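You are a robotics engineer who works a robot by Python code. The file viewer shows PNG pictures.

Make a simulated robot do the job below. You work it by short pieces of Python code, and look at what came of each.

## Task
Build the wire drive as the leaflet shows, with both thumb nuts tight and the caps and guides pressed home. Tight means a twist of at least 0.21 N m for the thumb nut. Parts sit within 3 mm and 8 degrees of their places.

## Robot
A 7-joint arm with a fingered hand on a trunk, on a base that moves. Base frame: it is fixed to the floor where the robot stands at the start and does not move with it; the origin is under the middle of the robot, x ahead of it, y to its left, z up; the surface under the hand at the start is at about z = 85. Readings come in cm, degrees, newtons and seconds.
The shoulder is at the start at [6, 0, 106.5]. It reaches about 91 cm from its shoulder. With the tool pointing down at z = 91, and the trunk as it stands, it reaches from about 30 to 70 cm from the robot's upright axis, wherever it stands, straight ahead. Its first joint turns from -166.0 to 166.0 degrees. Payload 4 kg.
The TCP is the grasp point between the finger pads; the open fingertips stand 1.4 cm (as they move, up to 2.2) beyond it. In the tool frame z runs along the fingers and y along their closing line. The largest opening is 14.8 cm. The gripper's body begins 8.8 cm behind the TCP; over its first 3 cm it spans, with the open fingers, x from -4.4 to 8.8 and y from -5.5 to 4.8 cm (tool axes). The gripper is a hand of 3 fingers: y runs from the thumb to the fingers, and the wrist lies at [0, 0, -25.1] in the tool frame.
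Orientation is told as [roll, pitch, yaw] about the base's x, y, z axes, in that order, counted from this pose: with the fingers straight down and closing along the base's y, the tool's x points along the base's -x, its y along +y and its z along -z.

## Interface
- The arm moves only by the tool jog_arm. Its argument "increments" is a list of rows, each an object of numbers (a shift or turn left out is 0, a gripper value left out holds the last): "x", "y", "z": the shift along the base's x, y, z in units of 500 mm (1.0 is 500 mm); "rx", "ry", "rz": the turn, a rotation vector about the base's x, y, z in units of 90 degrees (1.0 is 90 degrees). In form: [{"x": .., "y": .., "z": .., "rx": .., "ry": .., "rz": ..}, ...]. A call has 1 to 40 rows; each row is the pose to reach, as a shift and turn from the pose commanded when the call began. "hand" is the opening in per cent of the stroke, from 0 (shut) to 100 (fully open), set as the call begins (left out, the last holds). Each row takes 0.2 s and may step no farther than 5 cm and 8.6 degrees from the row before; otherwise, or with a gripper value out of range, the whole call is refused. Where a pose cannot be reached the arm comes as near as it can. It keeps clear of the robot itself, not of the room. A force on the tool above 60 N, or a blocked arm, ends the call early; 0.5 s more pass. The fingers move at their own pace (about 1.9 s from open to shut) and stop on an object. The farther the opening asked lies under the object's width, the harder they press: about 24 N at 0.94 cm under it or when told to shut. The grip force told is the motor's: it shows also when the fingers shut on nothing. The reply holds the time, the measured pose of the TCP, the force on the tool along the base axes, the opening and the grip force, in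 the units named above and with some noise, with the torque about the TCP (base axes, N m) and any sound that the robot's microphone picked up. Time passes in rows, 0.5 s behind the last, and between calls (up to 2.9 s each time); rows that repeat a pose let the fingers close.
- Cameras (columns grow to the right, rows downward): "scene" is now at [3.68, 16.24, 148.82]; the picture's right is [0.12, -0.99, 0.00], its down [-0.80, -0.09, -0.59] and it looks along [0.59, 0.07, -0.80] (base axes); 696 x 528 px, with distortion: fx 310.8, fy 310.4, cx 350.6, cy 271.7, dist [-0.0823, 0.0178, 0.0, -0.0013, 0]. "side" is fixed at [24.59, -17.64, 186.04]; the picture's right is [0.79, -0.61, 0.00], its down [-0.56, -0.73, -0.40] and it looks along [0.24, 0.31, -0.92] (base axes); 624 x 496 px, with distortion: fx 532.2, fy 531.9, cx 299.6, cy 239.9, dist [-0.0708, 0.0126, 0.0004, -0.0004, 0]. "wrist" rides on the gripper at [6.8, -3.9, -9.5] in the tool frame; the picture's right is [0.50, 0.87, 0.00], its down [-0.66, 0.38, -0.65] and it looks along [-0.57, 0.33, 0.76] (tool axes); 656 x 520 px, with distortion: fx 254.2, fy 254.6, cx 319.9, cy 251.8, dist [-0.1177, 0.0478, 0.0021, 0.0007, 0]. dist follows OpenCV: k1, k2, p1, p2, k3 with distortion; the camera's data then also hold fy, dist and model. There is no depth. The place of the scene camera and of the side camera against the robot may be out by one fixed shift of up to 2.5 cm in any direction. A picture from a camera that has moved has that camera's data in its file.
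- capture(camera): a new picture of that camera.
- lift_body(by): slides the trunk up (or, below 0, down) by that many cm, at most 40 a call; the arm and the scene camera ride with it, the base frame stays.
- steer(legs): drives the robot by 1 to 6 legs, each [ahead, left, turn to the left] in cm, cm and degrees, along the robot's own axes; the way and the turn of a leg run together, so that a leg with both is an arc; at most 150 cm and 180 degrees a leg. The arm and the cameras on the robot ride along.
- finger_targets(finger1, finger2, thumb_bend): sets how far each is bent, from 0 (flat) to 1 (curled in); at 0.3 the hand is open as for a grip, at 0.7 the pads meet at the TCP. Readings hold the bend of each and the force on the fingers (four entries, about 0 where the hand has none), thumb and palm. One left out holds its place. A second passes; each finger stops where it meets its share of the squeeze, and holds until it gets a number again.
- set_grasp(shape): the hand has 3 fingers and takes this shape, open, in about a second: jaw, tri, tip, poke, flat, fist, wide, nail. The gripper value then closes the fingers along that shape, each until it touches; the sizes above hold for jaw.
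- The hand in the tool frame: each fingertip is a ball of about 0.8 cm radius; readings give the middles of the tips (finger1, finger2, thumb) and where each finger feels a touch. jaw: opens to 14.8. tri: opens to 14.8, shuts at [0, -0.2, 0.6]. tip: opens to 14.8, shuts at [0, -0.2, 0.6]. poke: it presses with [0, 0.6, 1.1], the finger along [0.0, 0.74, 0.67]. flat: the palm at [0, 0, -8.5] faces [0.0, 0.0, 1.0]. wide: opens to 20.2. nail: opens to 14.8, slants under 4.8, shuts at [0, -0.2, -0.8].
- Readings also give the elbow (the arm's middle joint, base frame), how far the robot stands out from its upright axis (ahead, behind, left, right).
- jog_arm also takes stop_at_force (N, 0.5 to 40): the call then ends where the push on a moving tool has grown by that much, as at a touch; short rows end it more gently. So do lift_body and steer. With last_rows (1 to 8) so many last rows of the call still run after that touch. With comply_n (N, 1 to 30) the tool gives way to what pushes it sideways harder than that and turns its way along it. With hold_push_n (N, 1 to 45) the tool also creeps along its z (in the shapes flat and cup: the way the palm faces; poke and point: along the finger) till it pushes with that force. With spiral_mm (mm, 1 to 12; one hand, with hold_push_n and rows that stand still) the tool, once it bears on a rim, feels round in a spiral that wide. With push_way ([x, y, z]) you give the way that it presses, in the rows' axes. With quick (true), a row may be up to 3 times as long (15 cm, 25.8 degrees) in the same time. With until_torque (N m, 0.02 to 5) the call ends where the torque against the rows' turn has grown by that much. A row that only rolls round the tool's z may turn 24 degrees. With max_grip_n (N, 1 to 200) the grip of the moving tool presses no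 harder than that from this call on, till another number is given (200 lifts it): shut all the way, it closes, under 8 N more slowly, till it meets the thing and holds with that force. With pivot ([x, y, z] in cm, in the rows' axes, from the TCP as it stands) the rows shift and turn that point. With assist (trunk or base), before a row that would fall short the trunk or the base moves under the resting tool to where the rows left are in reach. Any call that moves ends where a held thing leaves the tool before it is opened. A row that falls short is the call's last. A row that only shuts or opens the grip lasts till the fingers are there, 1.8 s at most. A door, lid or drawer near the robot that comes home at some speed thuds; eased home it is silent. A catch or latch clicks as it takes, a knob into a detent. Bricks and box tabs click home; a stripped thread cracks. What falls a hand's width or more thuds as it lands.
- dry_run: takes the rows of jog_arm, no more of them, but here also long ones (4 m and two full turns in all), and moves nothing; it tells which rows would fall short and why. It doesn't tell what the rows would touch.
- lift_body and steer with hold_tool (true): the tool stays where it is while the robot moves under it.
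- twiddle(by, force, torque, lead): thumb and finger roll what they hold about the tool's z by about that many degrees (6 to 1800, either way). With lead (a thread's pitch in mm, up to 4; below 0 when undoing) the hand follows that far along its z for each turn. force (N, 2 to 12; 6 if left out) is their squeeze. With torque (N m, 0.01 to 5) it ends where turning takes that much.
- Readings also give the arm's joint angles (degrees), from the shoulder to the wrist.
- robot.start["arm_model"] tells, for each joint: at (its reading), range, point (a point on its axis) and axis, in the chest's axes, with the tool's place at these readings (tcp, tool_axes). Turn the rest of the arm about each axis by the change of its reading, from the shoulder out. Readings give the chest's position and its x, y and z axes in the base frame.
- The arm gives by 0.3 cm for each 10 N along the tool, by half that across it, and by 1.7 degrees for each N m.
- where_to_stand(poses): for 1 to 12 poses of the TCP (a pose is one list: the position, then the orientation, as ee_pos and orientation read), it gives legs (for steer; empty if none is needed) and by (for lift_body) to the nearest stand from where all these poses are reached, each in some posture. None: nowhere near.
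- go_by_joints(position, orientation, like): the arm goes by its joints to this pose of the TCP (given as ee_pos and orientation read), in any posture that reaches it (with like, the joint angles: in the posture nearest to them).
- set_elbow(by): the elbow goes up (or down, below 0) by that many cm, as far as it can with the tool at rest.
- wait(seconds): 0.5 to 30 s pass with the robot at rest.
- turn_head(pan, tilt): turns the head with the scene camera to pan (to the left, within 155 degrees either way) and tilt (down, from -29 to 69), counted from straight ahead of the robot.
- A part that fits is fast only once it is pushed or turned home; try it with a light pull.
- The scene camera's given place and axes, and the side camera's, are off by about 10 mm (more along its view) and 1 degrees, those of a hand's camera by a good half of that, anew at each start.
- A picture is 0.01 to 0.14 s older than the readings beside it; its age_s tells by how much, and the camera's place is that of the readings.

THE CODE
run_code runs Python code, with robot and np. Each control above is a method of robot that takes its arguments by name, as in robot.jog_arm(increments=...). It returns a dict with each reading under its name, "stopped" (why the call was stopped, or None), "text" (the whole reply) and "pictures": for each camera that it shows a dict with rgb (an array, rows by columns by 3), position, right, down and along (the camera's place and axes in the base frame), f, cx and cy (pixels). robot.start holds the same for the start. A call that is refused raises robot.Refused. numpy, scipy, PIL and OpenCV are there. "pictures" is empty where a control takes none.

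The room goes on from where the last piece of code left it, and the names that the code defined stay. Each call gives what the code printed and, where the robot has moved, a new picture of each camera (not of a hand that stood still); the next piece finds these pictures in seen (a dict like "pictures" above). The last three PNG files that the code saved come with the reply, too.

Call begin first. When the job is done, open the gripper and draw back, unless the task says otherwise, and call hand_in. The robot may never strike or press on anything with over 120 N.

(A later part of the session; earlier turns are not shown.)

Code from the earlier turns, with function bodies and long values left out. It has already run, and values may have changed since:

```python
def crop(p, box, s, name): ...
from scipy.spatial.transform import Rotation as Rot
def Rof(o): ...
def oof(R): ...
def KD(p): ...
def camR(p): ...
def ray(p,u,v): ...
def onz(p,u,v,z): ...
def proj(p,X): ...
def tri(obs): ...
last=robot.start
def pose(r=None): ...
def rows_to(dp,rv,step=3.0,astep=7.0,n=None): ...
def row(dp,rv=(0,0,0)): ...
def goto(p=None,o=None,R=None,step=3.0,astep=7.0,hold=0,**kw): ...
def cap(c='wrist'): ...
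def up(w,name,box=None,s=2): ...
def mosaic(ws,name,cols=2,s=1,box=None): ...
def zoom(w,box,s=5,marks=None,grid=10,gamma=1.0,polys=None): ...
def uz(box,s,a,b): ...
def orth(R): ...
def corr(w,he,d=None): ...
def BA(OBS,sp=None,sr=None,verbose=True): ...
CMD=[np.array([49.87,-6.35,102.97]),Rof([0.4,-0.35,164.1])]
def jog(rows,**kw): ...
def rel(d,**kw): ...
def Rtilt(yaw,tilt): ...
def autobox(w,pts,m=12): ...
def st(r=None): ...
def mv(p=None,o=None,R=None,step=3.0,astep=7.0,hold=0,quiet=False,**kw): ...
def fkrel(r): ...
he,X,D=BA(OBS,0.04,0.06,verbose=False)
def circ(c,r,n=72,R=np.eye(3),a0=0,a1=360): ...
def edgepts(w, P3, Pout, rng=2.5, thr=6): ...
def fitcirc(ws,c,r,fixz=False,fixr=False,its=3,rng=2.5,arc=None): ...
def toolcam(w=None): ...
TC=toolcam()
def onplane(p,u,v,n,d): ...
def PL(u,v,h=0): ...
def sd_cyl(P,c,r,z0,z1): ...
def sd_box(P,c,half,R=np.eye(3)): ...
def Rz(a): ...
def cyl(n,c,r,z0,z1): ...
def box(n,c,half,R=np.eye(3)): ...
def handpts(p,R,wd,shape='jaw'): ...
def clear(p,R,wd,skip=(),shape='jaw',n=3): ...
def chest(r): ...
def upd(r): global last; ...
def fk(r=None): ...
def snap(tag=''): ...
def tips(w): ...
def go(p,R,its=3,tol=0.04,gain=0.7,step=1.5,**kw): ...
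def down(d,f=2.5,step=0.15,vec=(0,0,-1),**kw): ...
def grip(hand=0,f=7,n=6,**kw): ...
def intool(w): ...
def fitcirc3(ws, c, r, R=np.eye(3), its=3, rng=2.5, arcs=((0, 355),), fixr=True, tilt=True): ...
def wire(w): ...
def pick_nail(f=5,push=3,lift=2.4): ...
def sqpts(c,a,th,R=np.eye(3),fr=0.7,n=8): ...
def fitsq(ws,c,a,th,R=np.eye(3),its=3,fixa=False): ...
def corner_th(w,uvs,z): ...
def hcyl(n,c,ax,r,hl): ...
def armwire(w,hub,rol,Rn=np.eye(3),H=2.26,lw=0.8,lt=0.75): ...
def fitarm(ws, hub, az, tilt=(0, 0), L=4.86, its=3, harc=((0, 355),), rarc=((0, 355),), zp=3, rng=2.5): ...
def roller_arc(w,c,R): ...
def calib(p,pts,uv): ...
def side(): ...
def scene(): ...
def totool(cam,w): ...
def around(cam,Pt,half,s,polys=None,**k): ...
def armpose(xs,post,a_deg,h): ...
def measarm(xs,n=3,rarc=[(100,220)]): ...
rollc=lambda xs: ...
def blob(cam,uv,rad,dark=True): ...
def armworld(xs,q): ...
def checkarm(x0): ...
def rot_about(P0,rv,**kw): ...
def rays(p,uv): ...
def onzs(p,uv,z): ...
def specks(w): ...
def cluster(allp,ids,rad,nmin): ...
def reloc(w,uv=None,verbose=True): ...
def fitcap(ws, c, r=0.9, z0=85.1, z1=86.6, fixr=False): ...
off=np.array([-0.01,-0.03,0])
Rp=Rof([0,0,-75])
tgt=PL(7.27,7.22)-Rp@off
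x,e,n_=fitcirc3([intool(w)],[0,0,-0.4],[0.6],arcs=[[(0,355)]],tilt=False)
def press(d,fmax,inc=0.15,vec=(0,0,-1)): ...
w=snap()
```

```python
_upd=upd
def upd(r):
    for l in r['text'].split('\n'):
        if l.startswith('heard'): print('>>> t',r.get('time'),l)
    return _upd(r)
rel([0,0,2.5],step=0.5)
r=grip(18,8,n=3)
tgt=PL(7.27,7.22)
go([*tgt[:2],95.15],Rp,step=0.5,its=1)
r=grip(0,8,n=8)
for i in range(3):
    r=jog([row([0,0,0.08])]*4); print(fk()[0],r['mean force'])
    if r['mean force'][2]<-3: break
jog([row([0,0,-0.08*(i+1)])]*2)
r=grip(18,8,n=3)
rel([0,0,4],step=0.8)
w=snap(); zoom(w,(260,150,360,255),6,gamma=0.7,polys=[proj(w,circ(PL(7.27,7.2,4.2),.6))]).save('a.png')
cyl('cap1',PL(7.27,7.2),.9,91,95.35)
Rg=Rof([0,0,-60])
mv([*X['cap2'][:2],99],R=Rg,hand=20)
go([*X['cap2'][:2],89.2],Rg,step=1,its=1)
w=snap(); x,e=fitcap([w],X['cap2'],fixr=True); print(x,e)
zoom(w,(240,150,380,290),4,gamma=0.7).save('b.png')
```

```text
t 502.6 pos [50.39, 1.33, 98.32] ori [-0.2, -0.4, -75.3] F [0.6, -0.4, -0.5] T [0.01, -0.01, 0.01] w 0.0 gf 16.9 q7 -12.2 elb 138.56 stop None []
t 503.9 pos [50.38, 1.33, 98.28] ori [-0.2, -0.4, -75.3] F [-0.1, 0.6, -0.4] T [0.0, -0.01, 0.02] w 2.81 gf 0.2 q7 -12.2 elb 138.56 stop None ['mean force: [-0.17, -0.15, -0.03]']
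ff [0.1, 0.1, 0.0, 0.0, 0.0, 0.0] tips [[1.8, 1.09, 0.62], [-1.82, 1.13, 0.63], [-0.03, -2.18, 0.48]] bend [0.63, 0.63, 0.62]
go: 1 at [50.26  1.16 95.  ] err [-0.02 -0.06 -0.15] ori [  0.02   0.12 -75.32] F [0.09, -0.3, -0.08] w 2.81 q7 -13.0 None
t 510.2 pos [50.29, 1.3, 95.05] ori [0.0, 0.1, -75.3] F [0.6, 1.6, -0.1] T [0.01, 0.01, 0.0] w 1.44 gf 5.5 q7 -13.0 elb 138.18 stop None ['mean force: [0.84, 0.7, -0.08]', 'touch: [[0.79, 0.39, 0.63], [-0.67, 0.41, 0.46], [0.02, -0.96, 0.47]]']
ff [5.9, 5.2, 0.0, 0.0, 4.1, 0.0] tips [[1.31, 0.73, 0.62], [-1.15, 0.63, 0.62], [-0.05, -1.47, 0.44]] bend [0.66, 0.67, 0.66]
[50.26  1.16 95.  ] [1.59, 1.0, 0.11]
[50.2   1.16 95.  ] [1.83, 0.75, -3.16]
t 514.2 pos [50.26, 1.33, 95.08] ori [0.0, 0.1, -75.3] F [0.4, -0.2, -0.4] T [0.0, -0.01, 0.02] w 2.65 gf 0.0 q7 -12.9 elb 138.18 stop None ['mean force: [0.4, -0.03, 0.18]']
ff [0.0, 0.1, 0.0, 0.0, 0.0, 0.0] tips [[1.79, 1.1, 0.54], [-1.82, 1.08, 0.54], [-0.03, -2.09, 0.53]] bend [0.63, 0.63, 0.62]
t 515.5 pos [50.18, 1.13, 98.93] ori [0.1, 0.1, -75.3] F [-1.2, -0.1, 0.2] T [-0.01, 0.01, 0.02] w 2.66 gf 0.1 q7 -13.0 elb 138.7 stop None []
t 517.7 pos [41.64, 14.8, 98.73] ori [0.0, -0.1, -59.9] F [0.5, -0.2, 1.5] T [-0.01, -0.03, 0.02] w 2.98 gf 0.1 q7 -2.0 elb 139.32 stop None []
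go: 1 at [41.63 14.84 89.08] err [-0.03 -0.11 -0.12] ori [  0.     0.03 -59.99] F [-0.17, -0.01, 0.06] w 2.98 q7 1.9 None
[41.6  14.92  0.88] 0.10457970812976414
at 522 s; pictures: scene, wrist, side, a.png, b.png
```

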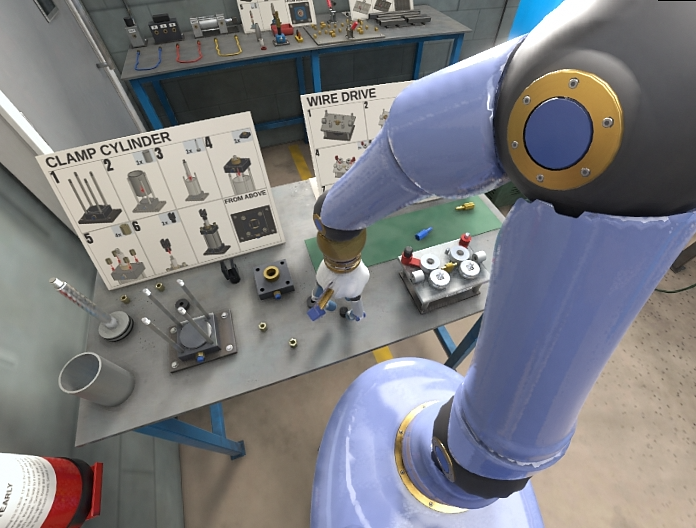

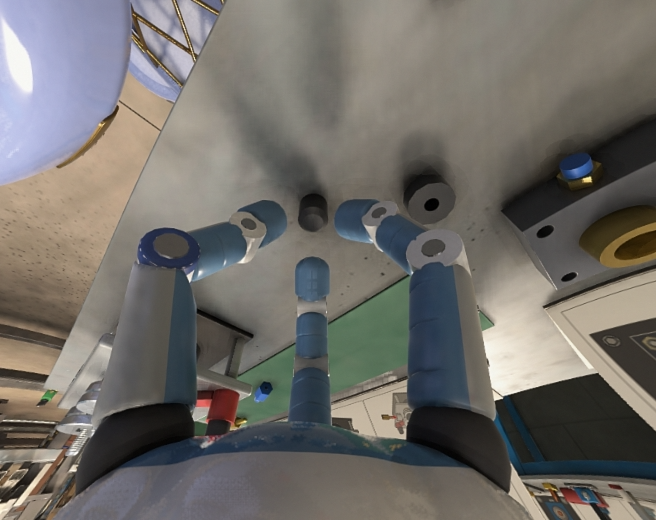

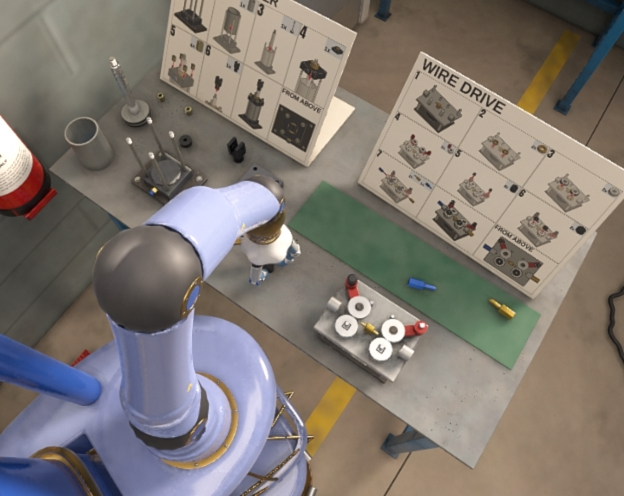

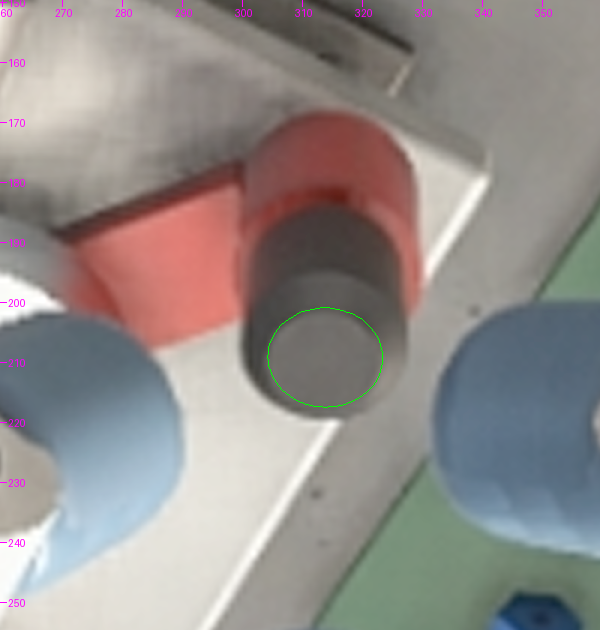

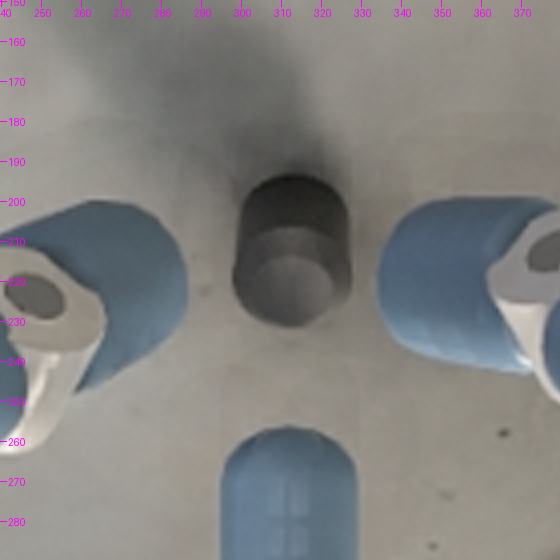

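```python
rel([0,0.05,0],quiet=True)
r=down(2.35,f=3,step=0.2)
r=grip(0,10,n=8); zg=fk()[0][2]
rel([0,0,2.4],step=0.5)
w=snap(); zpr=30
x,e,n_=fitcirc3([intool(w)],[0,0,zg-86.95],[0.61],arcs=[[(0,355)]],tilt=False); print(x,e,n_,zg)
off=np.array([x[0],x[1],0]); Rp=Rof([0,0,-62])
assert np.linalg.norm(off)<0.15
rel([0,0,10.5],step=1.5)
tgt=PL(7.28,-7.2)-Rp@off
mv([*tgt[:2],99.5],R=Rp,step=2)
go([*tgt[:2],96.55],Rp,step=0.6,its=4,gain=0.6)
w=snap(); reloc(w)
zoom(w,(260,170,360,275),6,gamma=0.7,polys=wire(w)+[proj(w,circ(PL(7.27,-7.2,2.4),1.1))]).save('a.png')
r=down(1.3,f=5,step=0.06)
w=snap()
zoom(w,(260,170,360,275),6,gamma=0.7,polys=[proj(w,circ(PL(7.27,-7.2,2.4),1.1))]).save('b.png')
```

```text
down: None | at [41.76 15.09 86.81] ori [  0.02   0.07 -60.05] F [0.28, 0.0, -0.05] T [0.01, 0.01, 0.0] ff [0.1, 0.0, 0.0, 0.0, 0.1, 0.0] w 2.98
t 525.2 pos [41.74, 15.03, 86.86] ori [0.0, 0.0, -60.1] F [-0.8, 1.2, 0.2] T [0.05, 0.02, -0.01] w 2.98 gf 0.1 q7 3.8 elb 137.38 stop None []
t 527.9 pos [41.73, 15.04, 86.91] ori [0.0, 0.0, -60.1] F [-0.8, 0.7, -0.5] T [-0.05, 0.02, 0.02] w 1.4 gf 7.0 q7 3.8 elb 137.43 stop None ['mean force: [-0.01, -0.26, 0.27]', 'touch: [[0.8, 0.47, 0.48], [-0.68, 0.43, 0.58], [0.1, -0.93, 0.41]]']
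ff [6.6, 6.9, 0.1, 0.0, 7.1, 0.1] tips [[1.36, 0.65, 0.6], [-1.18, 0.74, 0.63], [-0.03, -1.52, 0.62]] bend [0.67, 0.67, 0.66]
t 529.3 pos [41.67, 15.07, 89.19] ori [0.1, 0.0, -60.1] F [-0.2, -0.2, -0.3] T [0.0, 0.03, 0.02] w 1.4 gf 7.0 q7 2.3 elb 138.13 stop None ['touch: [[0.7, 0.5, 0.46], [-0.78, 0.4, 0.51], [0.12, -0.94, 0.5]]']
[-0.09  0.02 -0.08 -0.   -0.  ] 0.17232276504805052 65 86.86995900001644
t 531.6 pos [41.79, 15.15, 99.75] ori [0.1, 0.1, -60.1] F [0.5, -0.5, 0.4] T [0.03, -0.01, -0.03] w 1.4 gf 7.3 q7 -2.1 elb 139.4 stop None ['touch: [[0.83, 0.47, 0.44], [-0.69, 0.35, 0.48], [0.11, -0.93, 0.46]]']
t 535.3 pos [54.24, -12.47, 99.32] ori [-0.1, 0.0, -61.8] F [-0.4, 0.2, 0.0] T [-0.02, 0.0, 0.0] w 1.4 gf 6.6 q7 -47.5 elb 137.16 stop None ['touch: [[0.86, 0.51, 0.56], [-0.77, 0.46, 0.48], [0.14, -0.86, 0.46]]']
go: 4 at [ 54.31 -12.56  96.52] err [-0.05 -0.04 -0.03] ori [ -0.16  -0.13 -61.9 ] F [-0.37, -0.38, 0.08] w 1.27 q7 -47.6 None
reloc [ 0.06  0.05 -0.03] plate uv [0.07 0.03] n 18 sd [0.01 0.04 0.05]
down: None | at [ 54.43 -12.47  95.3 ] ori [  0.18   0.19 -61.85] F [1.34, -1.07, 0.81] T [0.0, -0.01, 0.01] ff [6.5, 7.2, 0.1, 0.1, 6.7, 0.0] w 1.42
t 546.7 pos [54.48, -12.49, 95.23] ori [0.2, 0.2, -61.9] F [0.8, -0.8, 0.9] T [0.04, -0.01, -0.01] w 1.4 gf 9.9 q7 -48.1 elb 136.52 stop None ['touch: [[0.74, 0.49, 0.47], [-0.72, 0.42, 0.54], [0.1, -0.85, 0.51]]']
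at 548 s; pictures: scene, wrist, side, a.png, b.png
```

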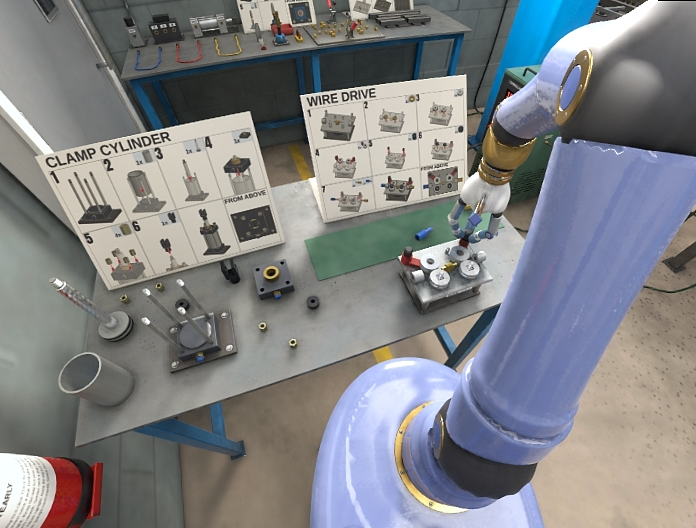

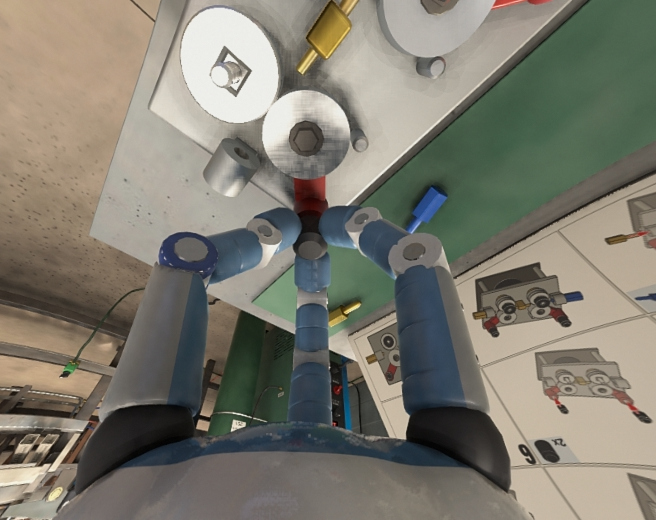

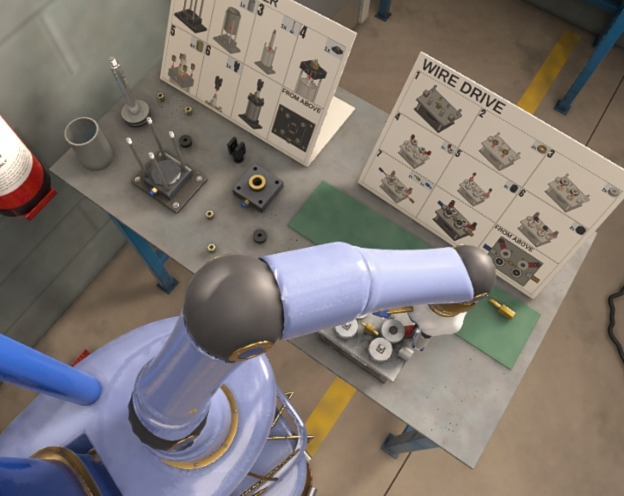

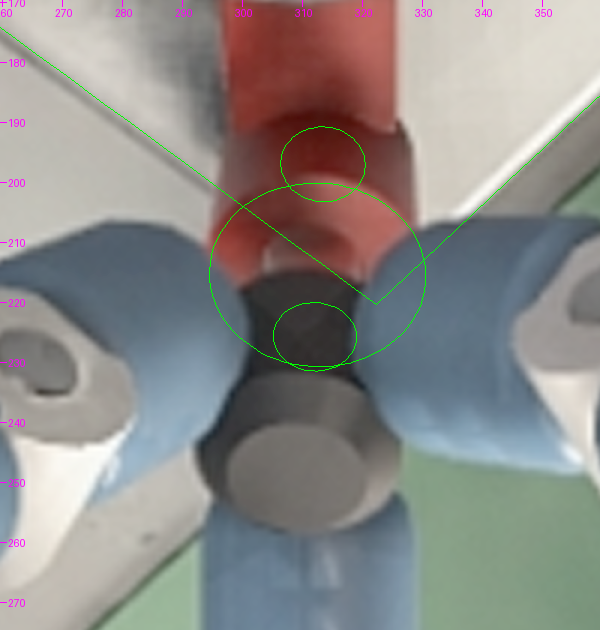

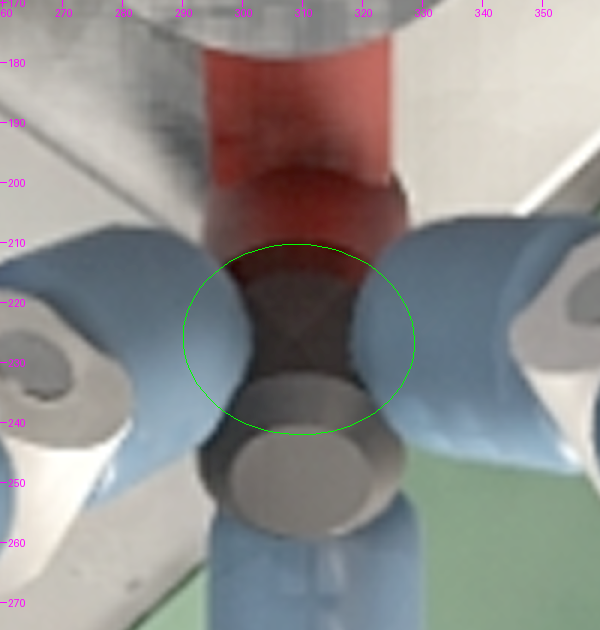

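```python
rel([0.04,-0.03,0],quiet=True)
press(0.75,7,0.1)
upd(robot.wait(seconds=0.5))
r=grip(18,10,n=3)
rel([0,0,3.0],step=0.6)
r=grip(0,20,n=5)
r=down(1.8,f=3,step=0.1)
press(1.4,22,0.2)
rel([0,0,2.5],step=0.5)
r=grip(18,8,n=3)
w=snap(); zoom(w,(260,150,360,255),6,gamma=0.7,polys=[proj(w,circ(PL(7.27,-7.2,4.2),.6))]).save('a.png')
```

```text
0.1 [ 54.43 -12.47  95.3 ] F [1.28, -1.5, -0.02] tips z [0.5, 0.61, 0.54] [] 
0.2 [ 54.4  -12.47  95.12] F [0.65, -1.74, 0.55] tips z [0.5, 0.61, 0.6] [] 
0.3 [ 54.42 -12.45  94.98] F [0.83, -1.09, 1.56] tips z [0.5, 0.61, 0.6] [] 
0.4 [ 54.42 -12.45  94.98] F [0.26, -0.75, 2.55] tips z [0.5, 0.61, 0.6] [] 
0.5 [ 54.42 -12.53  94.91] F [0.51, -0.9, 5.52] tips z [0.5, 0.61, 0.41] [] 
0.6 [ 54.46 -12.47  94.87] F [0.22, -1.44, 6.69] tips z [0.47, 0.61, 0.41] [] 
0.7 [ 54.52 -12.49  94.91] F [0.37, -0.72, 7.77] tips z [0.47, 0.61, 0.41] [] 
>>> t 556.7 heard: snap
t 556.7 pos [54.49, -12.47, 94.88] ori [0.2, 0.2, -61.8] F [0.2, -0.9, -0.1] T [0.02, 0.02, 0.01] w 2.74 gf 0.0 q7 -48.3 elb 136.41 stop None ['mean force: [0.04, 0.16, 0.62]', 'heard: snap']
ff [0.0, 0.0, 0.1, 0.0, 0.0, 0.0] tips [[1.78, 1.11, 0.65], [-1.97, 1.12, 0.64], [-0.04, -2.04, 0.7]] bend [0.63, 0.63, 0.63]
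t 558.1 pos [54.32, -12.29, 97.63] ori [0.2, 0.2, -61.8] F [0.0, 0.0, -0.1] T [0.01, -0.02, 0.0] w 2.74 gf 0.2 q7 -47.9 elb 136.77 stop None []
t 560.3 pos [54.33, -12.29, 97.61] ori [0.2, 0.2, -61.8] F [0.6, -0.3, -0.5] T [0.03, 0.03, 0.0] w 0.0 gf 20.1 q7 -47.9 elb 136.77 stop None ['mean force: [0.01, -0.01, -0.09]']
ff [0.0, 0.0, 0.1, 0.0, 0.0, 0.0] tips [[0.51, 0.42, 0.66], [-0.52, 0.39, 0.54], [-0.01, -0.41, 0.6]] bend [0.71, 0.7, 0.7]
down: stopped in row 10: the force on the tool changed by as much as was asked; the commanded pose now lies on the row's line, as far along as the tool got | at [ 54.36 -12.55  96.76] ori [  0.1    0.26 -61.82] F [0.37, -0.27, 0.93] T [-0.04, -0.01, 0.03] ff [0.1, 0.0, 0.1, 0.1, 0.0, 0.0] w 0.0
t 562.9 pos [54.36, -12.46, 96.7] ori [0.1, 0.2, -61.8] F [0.3, -0.5, 0.5] T [0.03, 0.0, -0.01] w 0.0 gf 20.0 q7 -48.1 elb 136.6 stop stopped in row 10: the force on the tool changed by as much as was asked; the commanded pose now lies on the row's line, as far along as the tool got ["stopped in row 10: the force on the tool changed by as much as was asked; the commanded pose now lies on the row's line, as far along as the tool got"]
0.2 [ 54.4  -12.57  96.77] F [-0.33, -0.16, 4.9] tips z [0.66, 0.54, 0.6] [] 
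0.4 [ 54.44 -12.58  96.78] F [-0.22, -0.19, 10.5] tips z [0.66, 0.54, 0.6] [] 
0.6 [ 54.48 -12.6   96.71] F [-2.16, -0.03, 15.96] tips z [0.65, 0.54, 0.6] [] 
0.8 [ 54.5  -12.53  96.71] F [-1.36, 0.55, 21.12] tips z [0.5, 0.58, 0.51] [] 
1.0 [ 54.49 -12.53  96.73] F [-0.56, 0.33, 23.69] tips z [0.5, 0.58, 0.51] [] 
t 568.1 pos [54.45, -12.33, 98.18] ori [0.3, 0.0, -61.9] F [-0.2, 0.5, -0.3] T [0.03, 0.0, 0.03] w 0.0 gf 19.4 q7 -47.8 elb 137.03 stop None []
t 569.5 pos [54.46, -12.34, 98.14] ori [0.2, 0.0, -61.9] F [0.2, 0.2, 0.2] T [-0.04, -0.03, -0.03] w 2.7 gf 0.1 q7 -47.8 elb 137.03 stop None ['mean force: [-0.05, 0.21, -0.03]']
ff [0.1, 0.1, 0.1, 0.1, 0.1, 0.0] tips [[1.93, 1.19, 0.63], [-1.84, 1.1, 0.56], [-0.01, -2.04, 0.55]] bend [0.63, 0.63, 0.62]
at 570 s; pictures: scene, wrist, side, a.png
```

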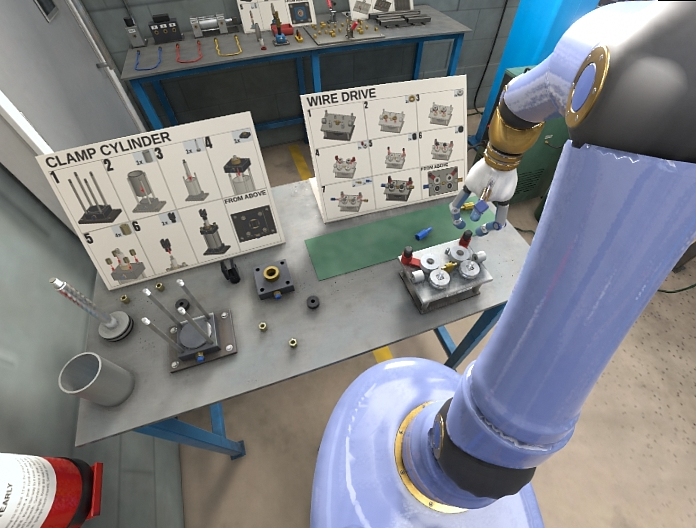

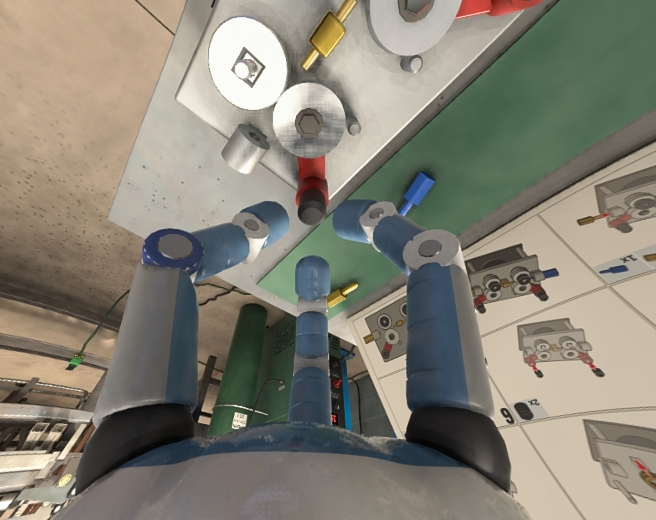

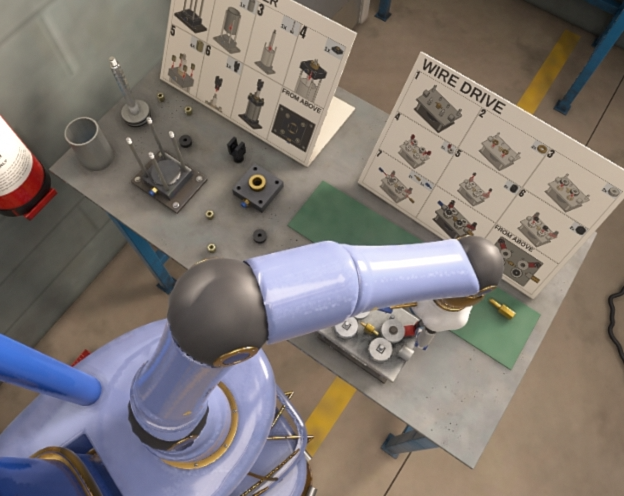

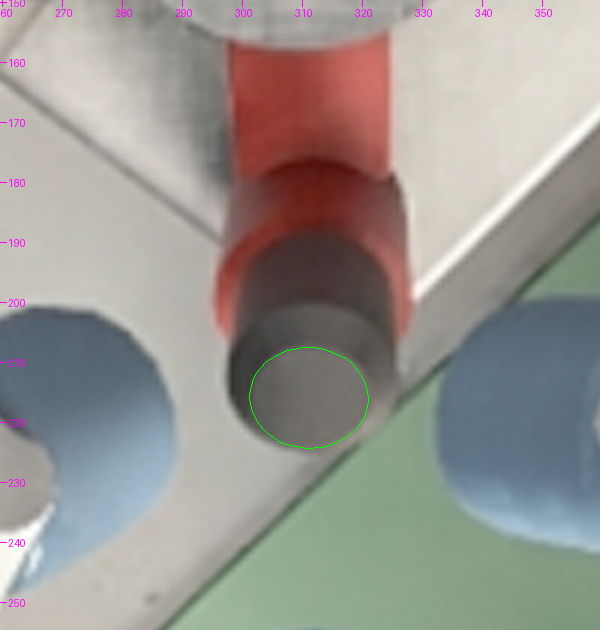

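```python
tgt=PL(7.28,-7.2)
go([*tgt[:2],95.15],Rp,step=0.5,its=1)
r=grip(0,8,n=8)
for i in range(4):
    r=jog([row([0,0,0.08])]*4); print(fk()[0],r['mean force'])
    if r['mean force'][2]<-3: break
jog([row([0,0,-0.08*(i+1)])]*2)
r=grip(18,8,n=3)
rel([0,0,5],step=0.8)
cyl('cap2',PL(7.27,-7.2),.9,91,95.35)
X['nut1']=np.array([44.12,21.33,86.65])
Rg=Rof([0,0,-20])
mv([*X['nut1'][:2],100],R=Rg,hand=27)
go([*X['nut1'][:2],90],Rg,step=1,its=1)
w=snap(); print(fitcirc([w],X['nut1'],1.38,fixz=True),fitcirc([w],X['nut1'],.42,fixz=True))
zoom(w,(250,150,370,260),8,gamma=0.7).save('b.png')
```

```text
go: 1 at [ 54.37 -12.73  95.06] err [-0.06 -0.14 -0.09] ori [ -0.14  -0.11 -62.16] F [-0.03, 0.31, -0.14] w 2.7 q7 -47.7 None
t 575.8 pos [54.3, -12.59, 94.79] ori [-0.1, 0.1, -62.1] F [0.2, 1.2, 0.3] T [0.0, -0.04, 0.0] w 1.52 gf 5.5 q7 -47.7 elb 136.31 stop None ['mean force: [0.0, 0.72, 0.0]', 'touch: [[0.93, 0.52, 0.54], [-0.7, 0.36, 0.53], [0.03, -0.81, 0.46]]']
ff [6.2, 4.7, 0.1, 0.1, 4.3, 0.1] tips [[1.34, 0.82, 0.55], [-1.17, 0.64, 0.54], [0.03, -1.43, 0.49]] bend [0.66, 0.67, 0.66]
[ 54.34 -12.68  95.04] [-0.55, 1.06, -0.7]
[ 54.32 -12.72  95.05] [-0.32, 0.72, -3.54]
t 580.3 pos [54.36, -12.63, 95.13] ori [-0.2, 0.0, -62.1] F [-0.3, -0.4, 0.1] T [0.02, -0.02, 0.0] w 2.6 gf 0.1 q7 -47.6 elb 136.29 stop None ['mean force: [-0.27, 0.22, -0.97]']
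ff [0.1, 0.0, 0.0, 0.0, 0.0, 0.1] tips [[1.84, 1.08, 0.67], [-1.8, 1.11, 0.57], [-0.08, -2.06, 0.59]] bend [0.63, 0.63, 0.63]
t 582.2 pos [54.4, -12.67, 100.09] ori [-0.2, 0.0, -62.1] F [-0.1, 0.6, -0.5] T [0.0, -0.03, -0.01] w 2.6 gf 0.1 q7 -47.0 elb 137.35 stop None []
t 585.2 pos [43.98, 21.3, 99.86] ori [-0.1, -0.2, -20.2] F [-0.3, -0.1, 0.2] T [0.0, -0.03, 0.05] w 3.91 gf 0.1 q7 -31.9 elb 138.82 stop None []
go: 1 at [44.13 21.31 89.92] err [ 0.01 -0.02 -0.08] ori [ -0.03  -0.06 -19.78] F [0.31, 0.04, -0.03] w 3.91 q7 -28.1 None
(array([44.1 , 21.34, 86.65]), np.float64(1.3726134297868826), 0.19262247587488518) (array([44.11, 21.34, 86.65]), np.float64(0.42195226283182274), 0.101063206370625)
at 590 s; pictures: scene, wrist, side, b.png
```

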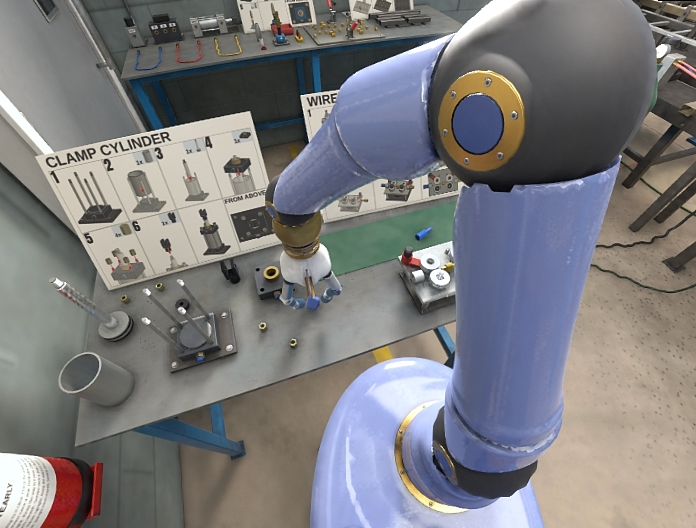

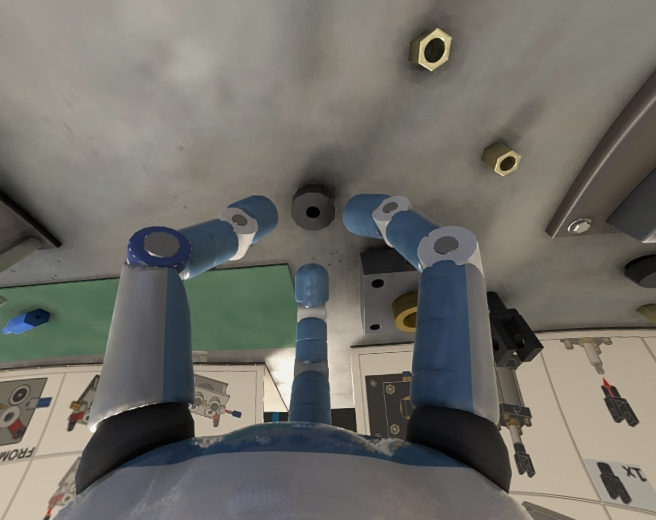

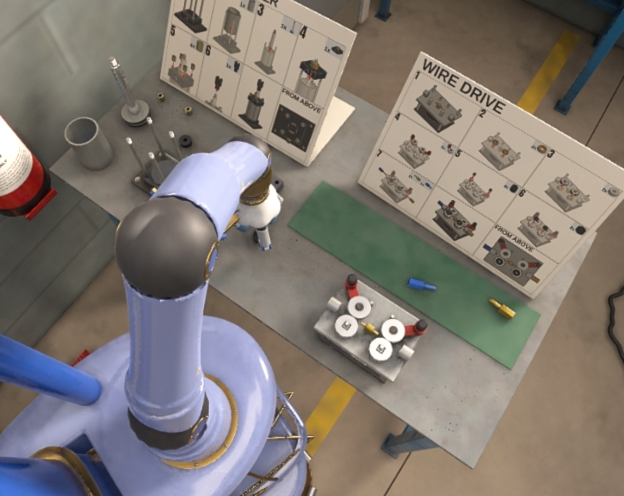

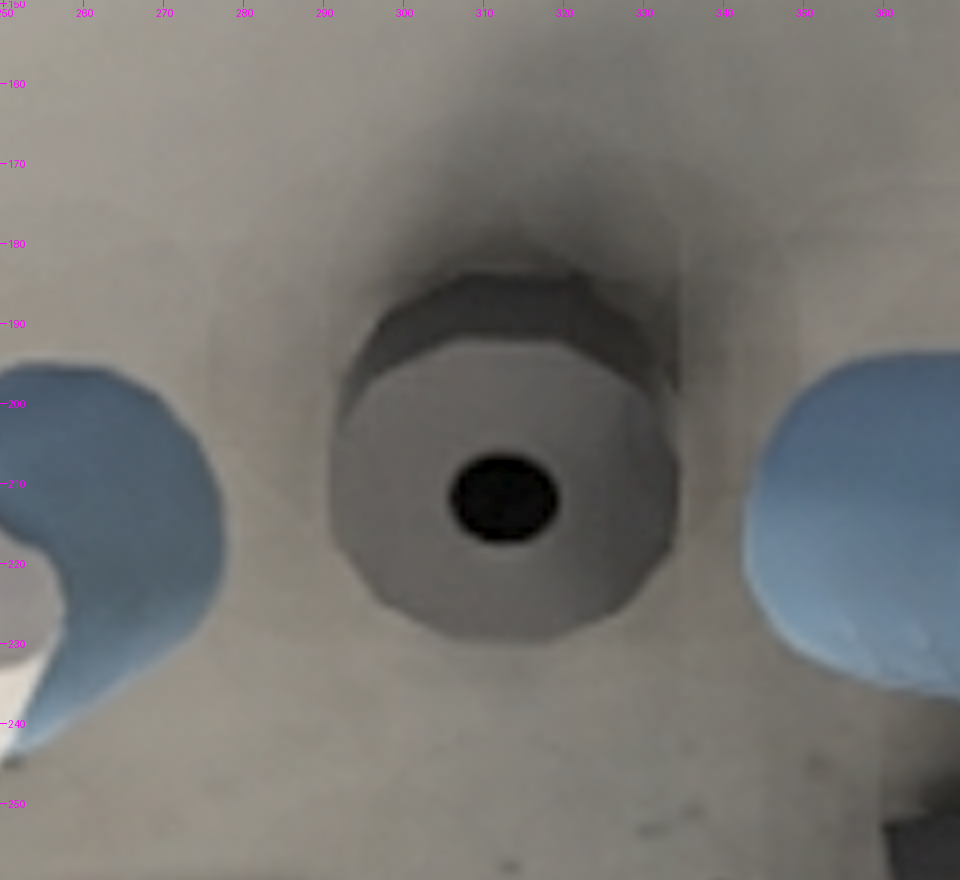

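```python
go([44.11,21.34,86.85],Rg,step=0.5,its=2,gain=0.6)
r=grip(0,9,n=8); zg=fk()[0][2]
rel([0,0,2.4],step=0.5)
w=snap(); st(); zpr=10
NARC=[[(-50,-5),(70,115),(185,235)],[(0,355)]]
x,e,n_=fitcirc3([intool(w)],[0,0,zg-86.65],[1.375,0.42],arcs=NARC); print(x,e,n_,zg)
Rt=Rot.from_rotvec([x[3],x[4],0],degrees=True).as_matrix()
zoom(w,(260,195,360,285),8,gamma=0.6,polys=[proj(TC,circ(x[:3],r_,R=Rt)) for r_ in (1.375,.42)]+[proj(TC,circ(x[:3]+Rt@[0,0,1.5],1.375,R=Rt))]).save('a.png')
```

```text
go: 2 at [44.07 21.32 86.87] err [-0.04 -0.02  0.02] ori [ -0.07  -0.07 -20.16] F [-0.19, -0.41, 0.06] w 3.91 q7 -25.8 None
t 597.1 pos [44.12, 21.42, 86.86] ori [-0.1, -0.1, -20.2] F [0.1, 0.2, -0.6] T [0.01, -0.02, -0.04] w 2.28 gf 6.2 q7 -25.8 elb 136.21 stop None ['mean force: [0.09, 0.09, 0.07]', 'touch: [[1.32, 0.77, 0.53], [-1.07, 0.72, 0.61], [0.0, -1.3, 0.62]]']
ff [5.3, 5.9, 0.0, 0.0, 5.7, 0.0] tips [[1.79, 1.05, 0.53], [-1.64, 1.0, 0.56], [0.0, -1.92, 0.6]] bend [0.64, 0.64, 0.64]
t 598.7 pos [44.01, 21.38, 89.33] ori [-0.1, -0.1, -20.2] F [0.6, -0.4, 0.4] T [0.01, -0.02, 0.0] w 2.28 gf 6.4 q7 -27.1 elb 136.62 stop None ['touch: [[1.34, 0.72, 0.45], [-1.13, 0.66, 0.58], [0.02, -1.36, 0.6]]']
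t 599.2 pos [44.0, 21.37, 89.32] ori [-0.1, -0.1, -20.2] F [-0.3, 0.7, -0.3] T [-0.03, -0.03, -0.01] w 2.28 gf 5.7 q7 -27.1 elb 136.62 stop None ['mean force: [-0.27, 0.21, 0.11]', 'touch: [[1.26, 0.68, 0.45], [-1.1, 0.75, 0.61], [0.05, -1.28, 0.53]]']
[ 0.08  0.06  0.19 -0.5   0.69] 0.09979885742618871 101 86.86858635489371
at 599 s; pictures: scene, wrist, side, a.png
```

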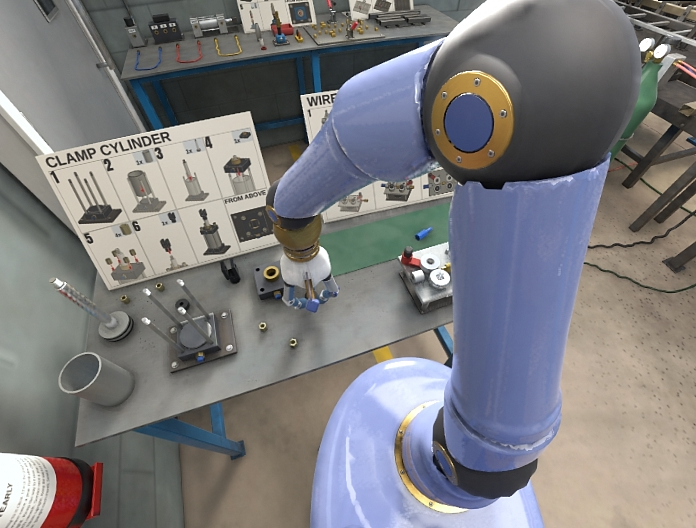

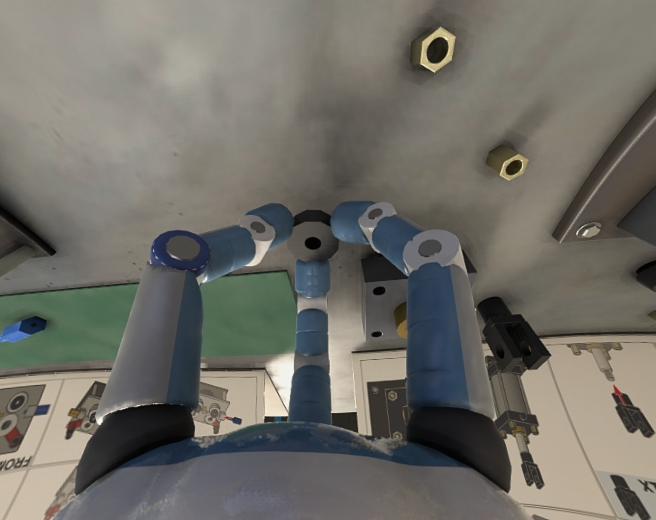

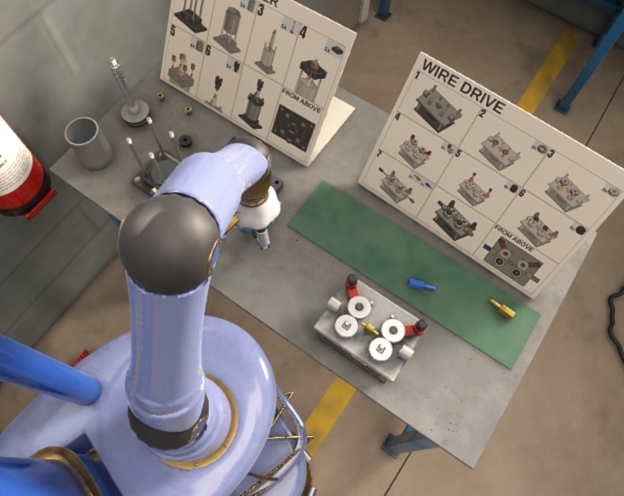

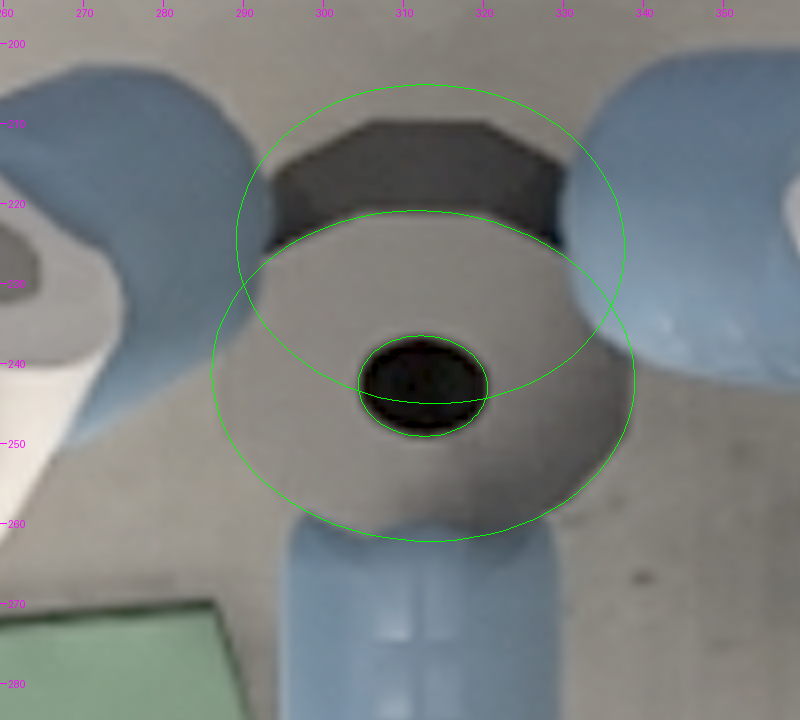

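```python
off=np.array([0.08,0.06,0]); Rp=Rof([0,0,48])
rel([0,0,11],step=1.5)
tgt=PL(0,3.5)-Rp@off
mv([*tgt[:2],100.3],R=Rp,step=2)
go([*tgt[:2],97.0],Rp,step=0.6,its=4,gain=0.6)
w=snap(); reloc(w)
x,e,n_=fitcirc3([intool(w)],[0.08,0.06,0.19],[1.375,0.42],arcs=NARC); print(x,e,n_)
zoom(w,(240,160,380,290),5,gamma=0.7,polys=wire(w)+[proj(w,circ(PL(0,3.5,2.25),1.98))]).save('a.png')
r=down(1.8,f=3,step=0.06)
w=snap()
x,e,n_=fitcirc3([intool(w)],[0.08,0.06,0.19],[1.375,0.42],arcs=NARC); print(x,e,n_)
zoom(w,(240,160,380,290),5,gamma=0.7,polys=wire(w)).save('b.png')
```

```text
t 601.3 pos [44.01, 21.28, 100.33] ori [-0.1, -0.1, -20.2] F [0.6, 0.8, -1.2] T [-0.01, 0.0, -0.03] w 2.25 gf 6.1 q7 -32.1 elb 138.66 stop None ['touch: [[1.25, 0.8, 0.45], [-1.09, 0.73, 0.63], [0.02, -1.33, 0.59]]']
t 604.3 pos [44.57, -4.4, 99.98] ori [0.0, 0.1, 48.2] F [-0.5, -0.3, -0.4] T [-0.01, 0.01, 0.03] w 2.4 gf 6.4 q7 -145.7 elb 139.39 stop None ['touch: [[1.33, 0.76, 0.5], [-1.14, 0.77, 0.68], [-0.02, -1.36, 0.52]]']
go: 4 at [44.44 -4.43 96.96] err [-0.05 -0.03 -0.04] ori [-0.12  0.19 47.96] F [0.18, 0.3, 0.08] w 2.32 q7 -145.7 None
reloc [0. 0. 0.] plate uv [0. 0.] n 2 sd [1. 1. 1.]
[ 0.11  0.05  0.17 -0.64 -0.37] 0.10069002505850395 102
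down: stopped in row 22: the force on the tool changed by as much as was asked; the commanded pose now lies on the row's line, as far along as the tool got | at [44.52 -4.34 95.74] ori [-0.11  0.17 47.94] F [-0.49, 0.13, -2.18] T [0.01, 0.0, 0.02] ff [7.3, 7.9, 0.0, 0.0, 7.1, 0.0] w 2.35
t 616.3 pos [44.57, -4.24, 95.9] ori [-0.1, 0.2, 48.0] F [-1.3, 0.3, -3.3] T [-0.01, -0.01, 0.02] w 2.33 gf 5.8 q7 -145.7 elb 139.34 stop stopped in row 22: the force on the tool changed by as much as was asked; the commanded pose now lies on the row's line, as far along as the tool got ['touch: [[1.25, 0.77, 0.46], [-1.1, 0.67, 0.58], [0.0, -1.32, 0.64]]', "stopped in row 22: the force on the tool changed by as much as was asked; the commanded pose now lies on the row's line, as far along as the tool got"]
[ 0.1   0.05  0.18 -0.69  0.35] 0.10215583093516249 101
at 617 s; pictures: scene, wrist, side, a.png, b.png
```

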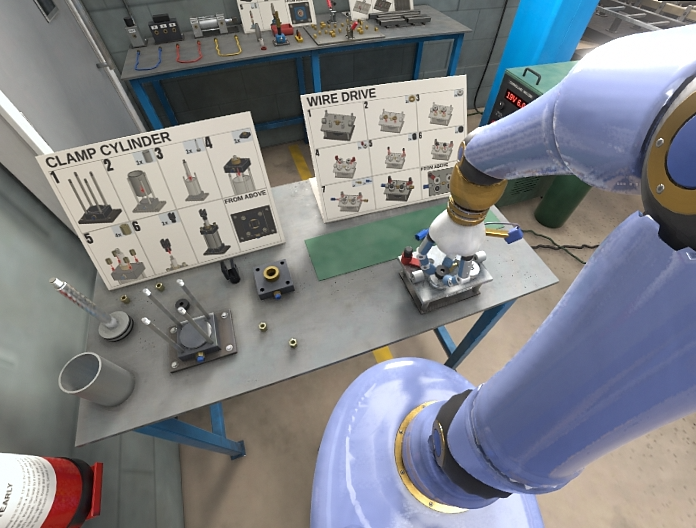

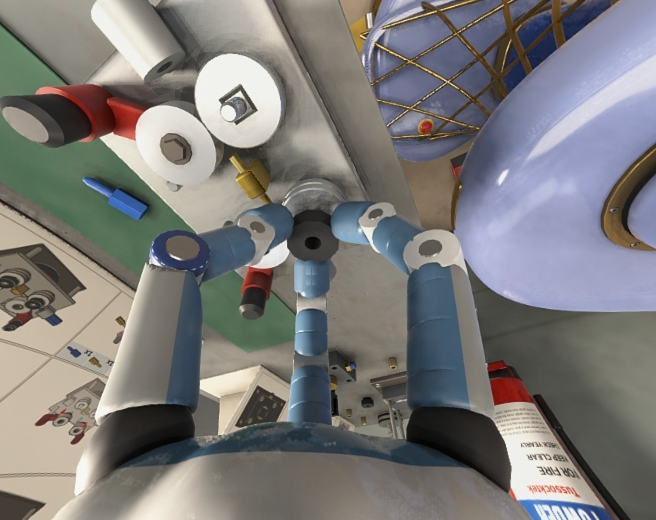

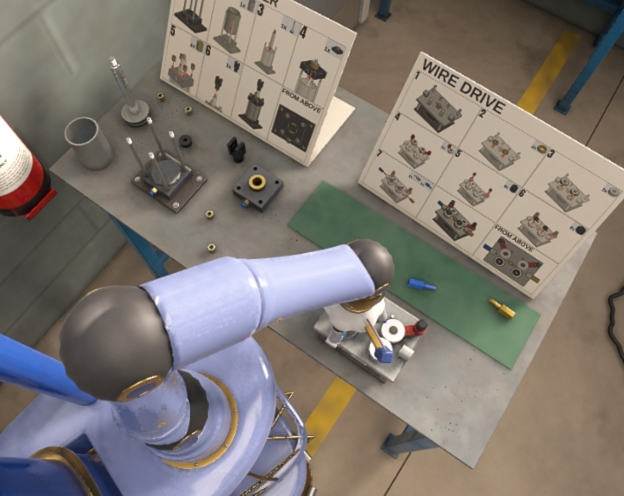

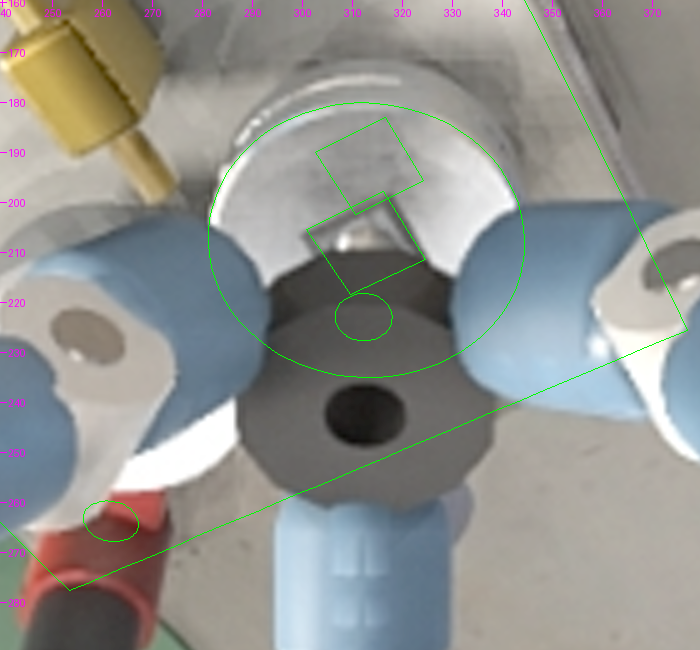

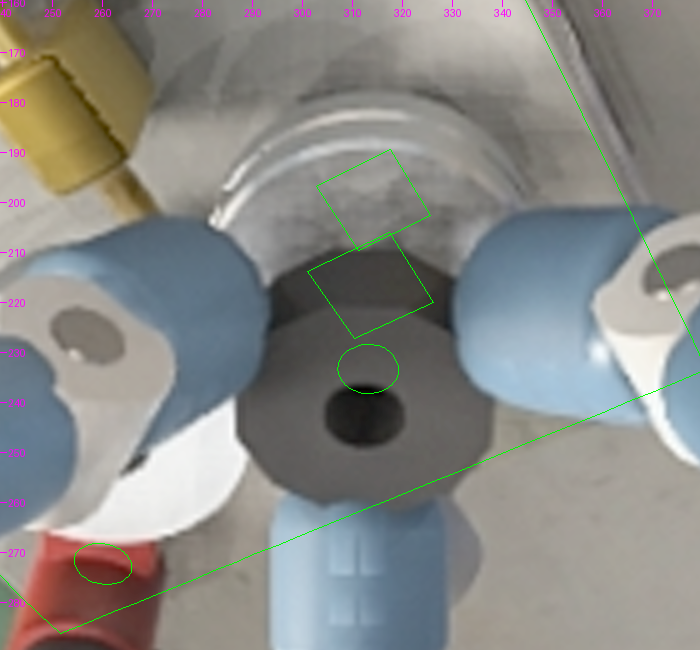

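```python
def turn(deg,c,astep=8.0,dz=0,**kw):
    p,_=fk(); n=int(np.ceil(abs(deg)/astep)); d=p-c; d[2]=0
    rows=[row(Rz(deg*i/n)@d-d+[0,0,dz*i/n],[0,0,deg*i/n]) for i in range(1,n+1)]
    c0=CMD[0].copy(); R0_=CMD[1].copy(); q0=last['joint angles'][6]; Rf0=fk()[1]
    assert abs(q0-deg)<162
    r=jog(rows,**kw); 
    p1,R1=fk(); a=Rot.from_matrix(R1@Rf0.T).as_rotvec(degrees=True)[2]; a=a+360*np.round((q0-r['joint angles'][6]-a)/360)
    if r['stopped'] or 'hold_push_n' in kw:
        aa=a if r['stopped'] else deg
        CMD[1]=Rz(aa)@R0_; CMD[0]=c0+Rz(aa)@d-d+[0,0,p1[2]-p[2]]
    print('turned',round(a,1),'at',p1,'dz',round(p1[2]-p[2],2)); st(r); return r
rel([0,0,-0.08],quiet=True,hold=2); print(last['mean force'],fk()[0])
cN=fk()[0]+fk()[1]@np.array([0.1,0.05,0]); print(cN,PL(0,3.5))
r=turn(-290,(cN+PL(0,3.5))/2,hold_push_n=2,until_torque=0.15)
w=snap(); st()
x,e,n_=fitcirc3([intool(w)],[0.08,0.06,0.19],[1.375,0.42],arcs=NARC); print(x,e,n_, 'nut top',w['tp']+w['tR']@x[:3])
zoom(w,(240,160,380,290),5,gamma=0.7).save('b.png')
```

```text
[0.03, -0.56, 0.2] [44.57 -4.35 95.75]
[44.46 -4.39 95.75] [44.39 -4.43 91.12]
turned -290.1 at [44.38 -4.25 95.62] dz -0.13
t 626.0 pos [44.23, -4.21, 95.67] ori [0.1, 0.0, 117.8] F [1.0, -0.5, 1.5] T [0.03, 0.04, 0.03] w 2.34 gf 6.5 q7 144.3 elb 139.2 stop None ['touch: [[1.22, 0.71, 0.5], [-1.15, 0.59, 0.54], [-0.04, -1.27, 0.57]]']
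t 626.5 pos [44.22, -4.21, 95.67] ori [0.0, 0.0, 118.0] F [0.9, -0.3, 1.2] T [0.03, -0.04, 0.02] w 2.34 gf 6.5 q7 144.1 elb 139.15 stop None ['mean force: [0.49, -0.08, 1.36]', 'touch: [[1.29, 0.69, 0.54], [-1.15, 0.6, 0.57], [0.02, -1.31, 0.63]]']
[ 0.08  0.05  0.18 -1.67 -2.26] 0.12646805241426198 99 nut top [44.37 -4.35 95.44]
at 627 s; pictures: scene, wrist, side, b.png
```

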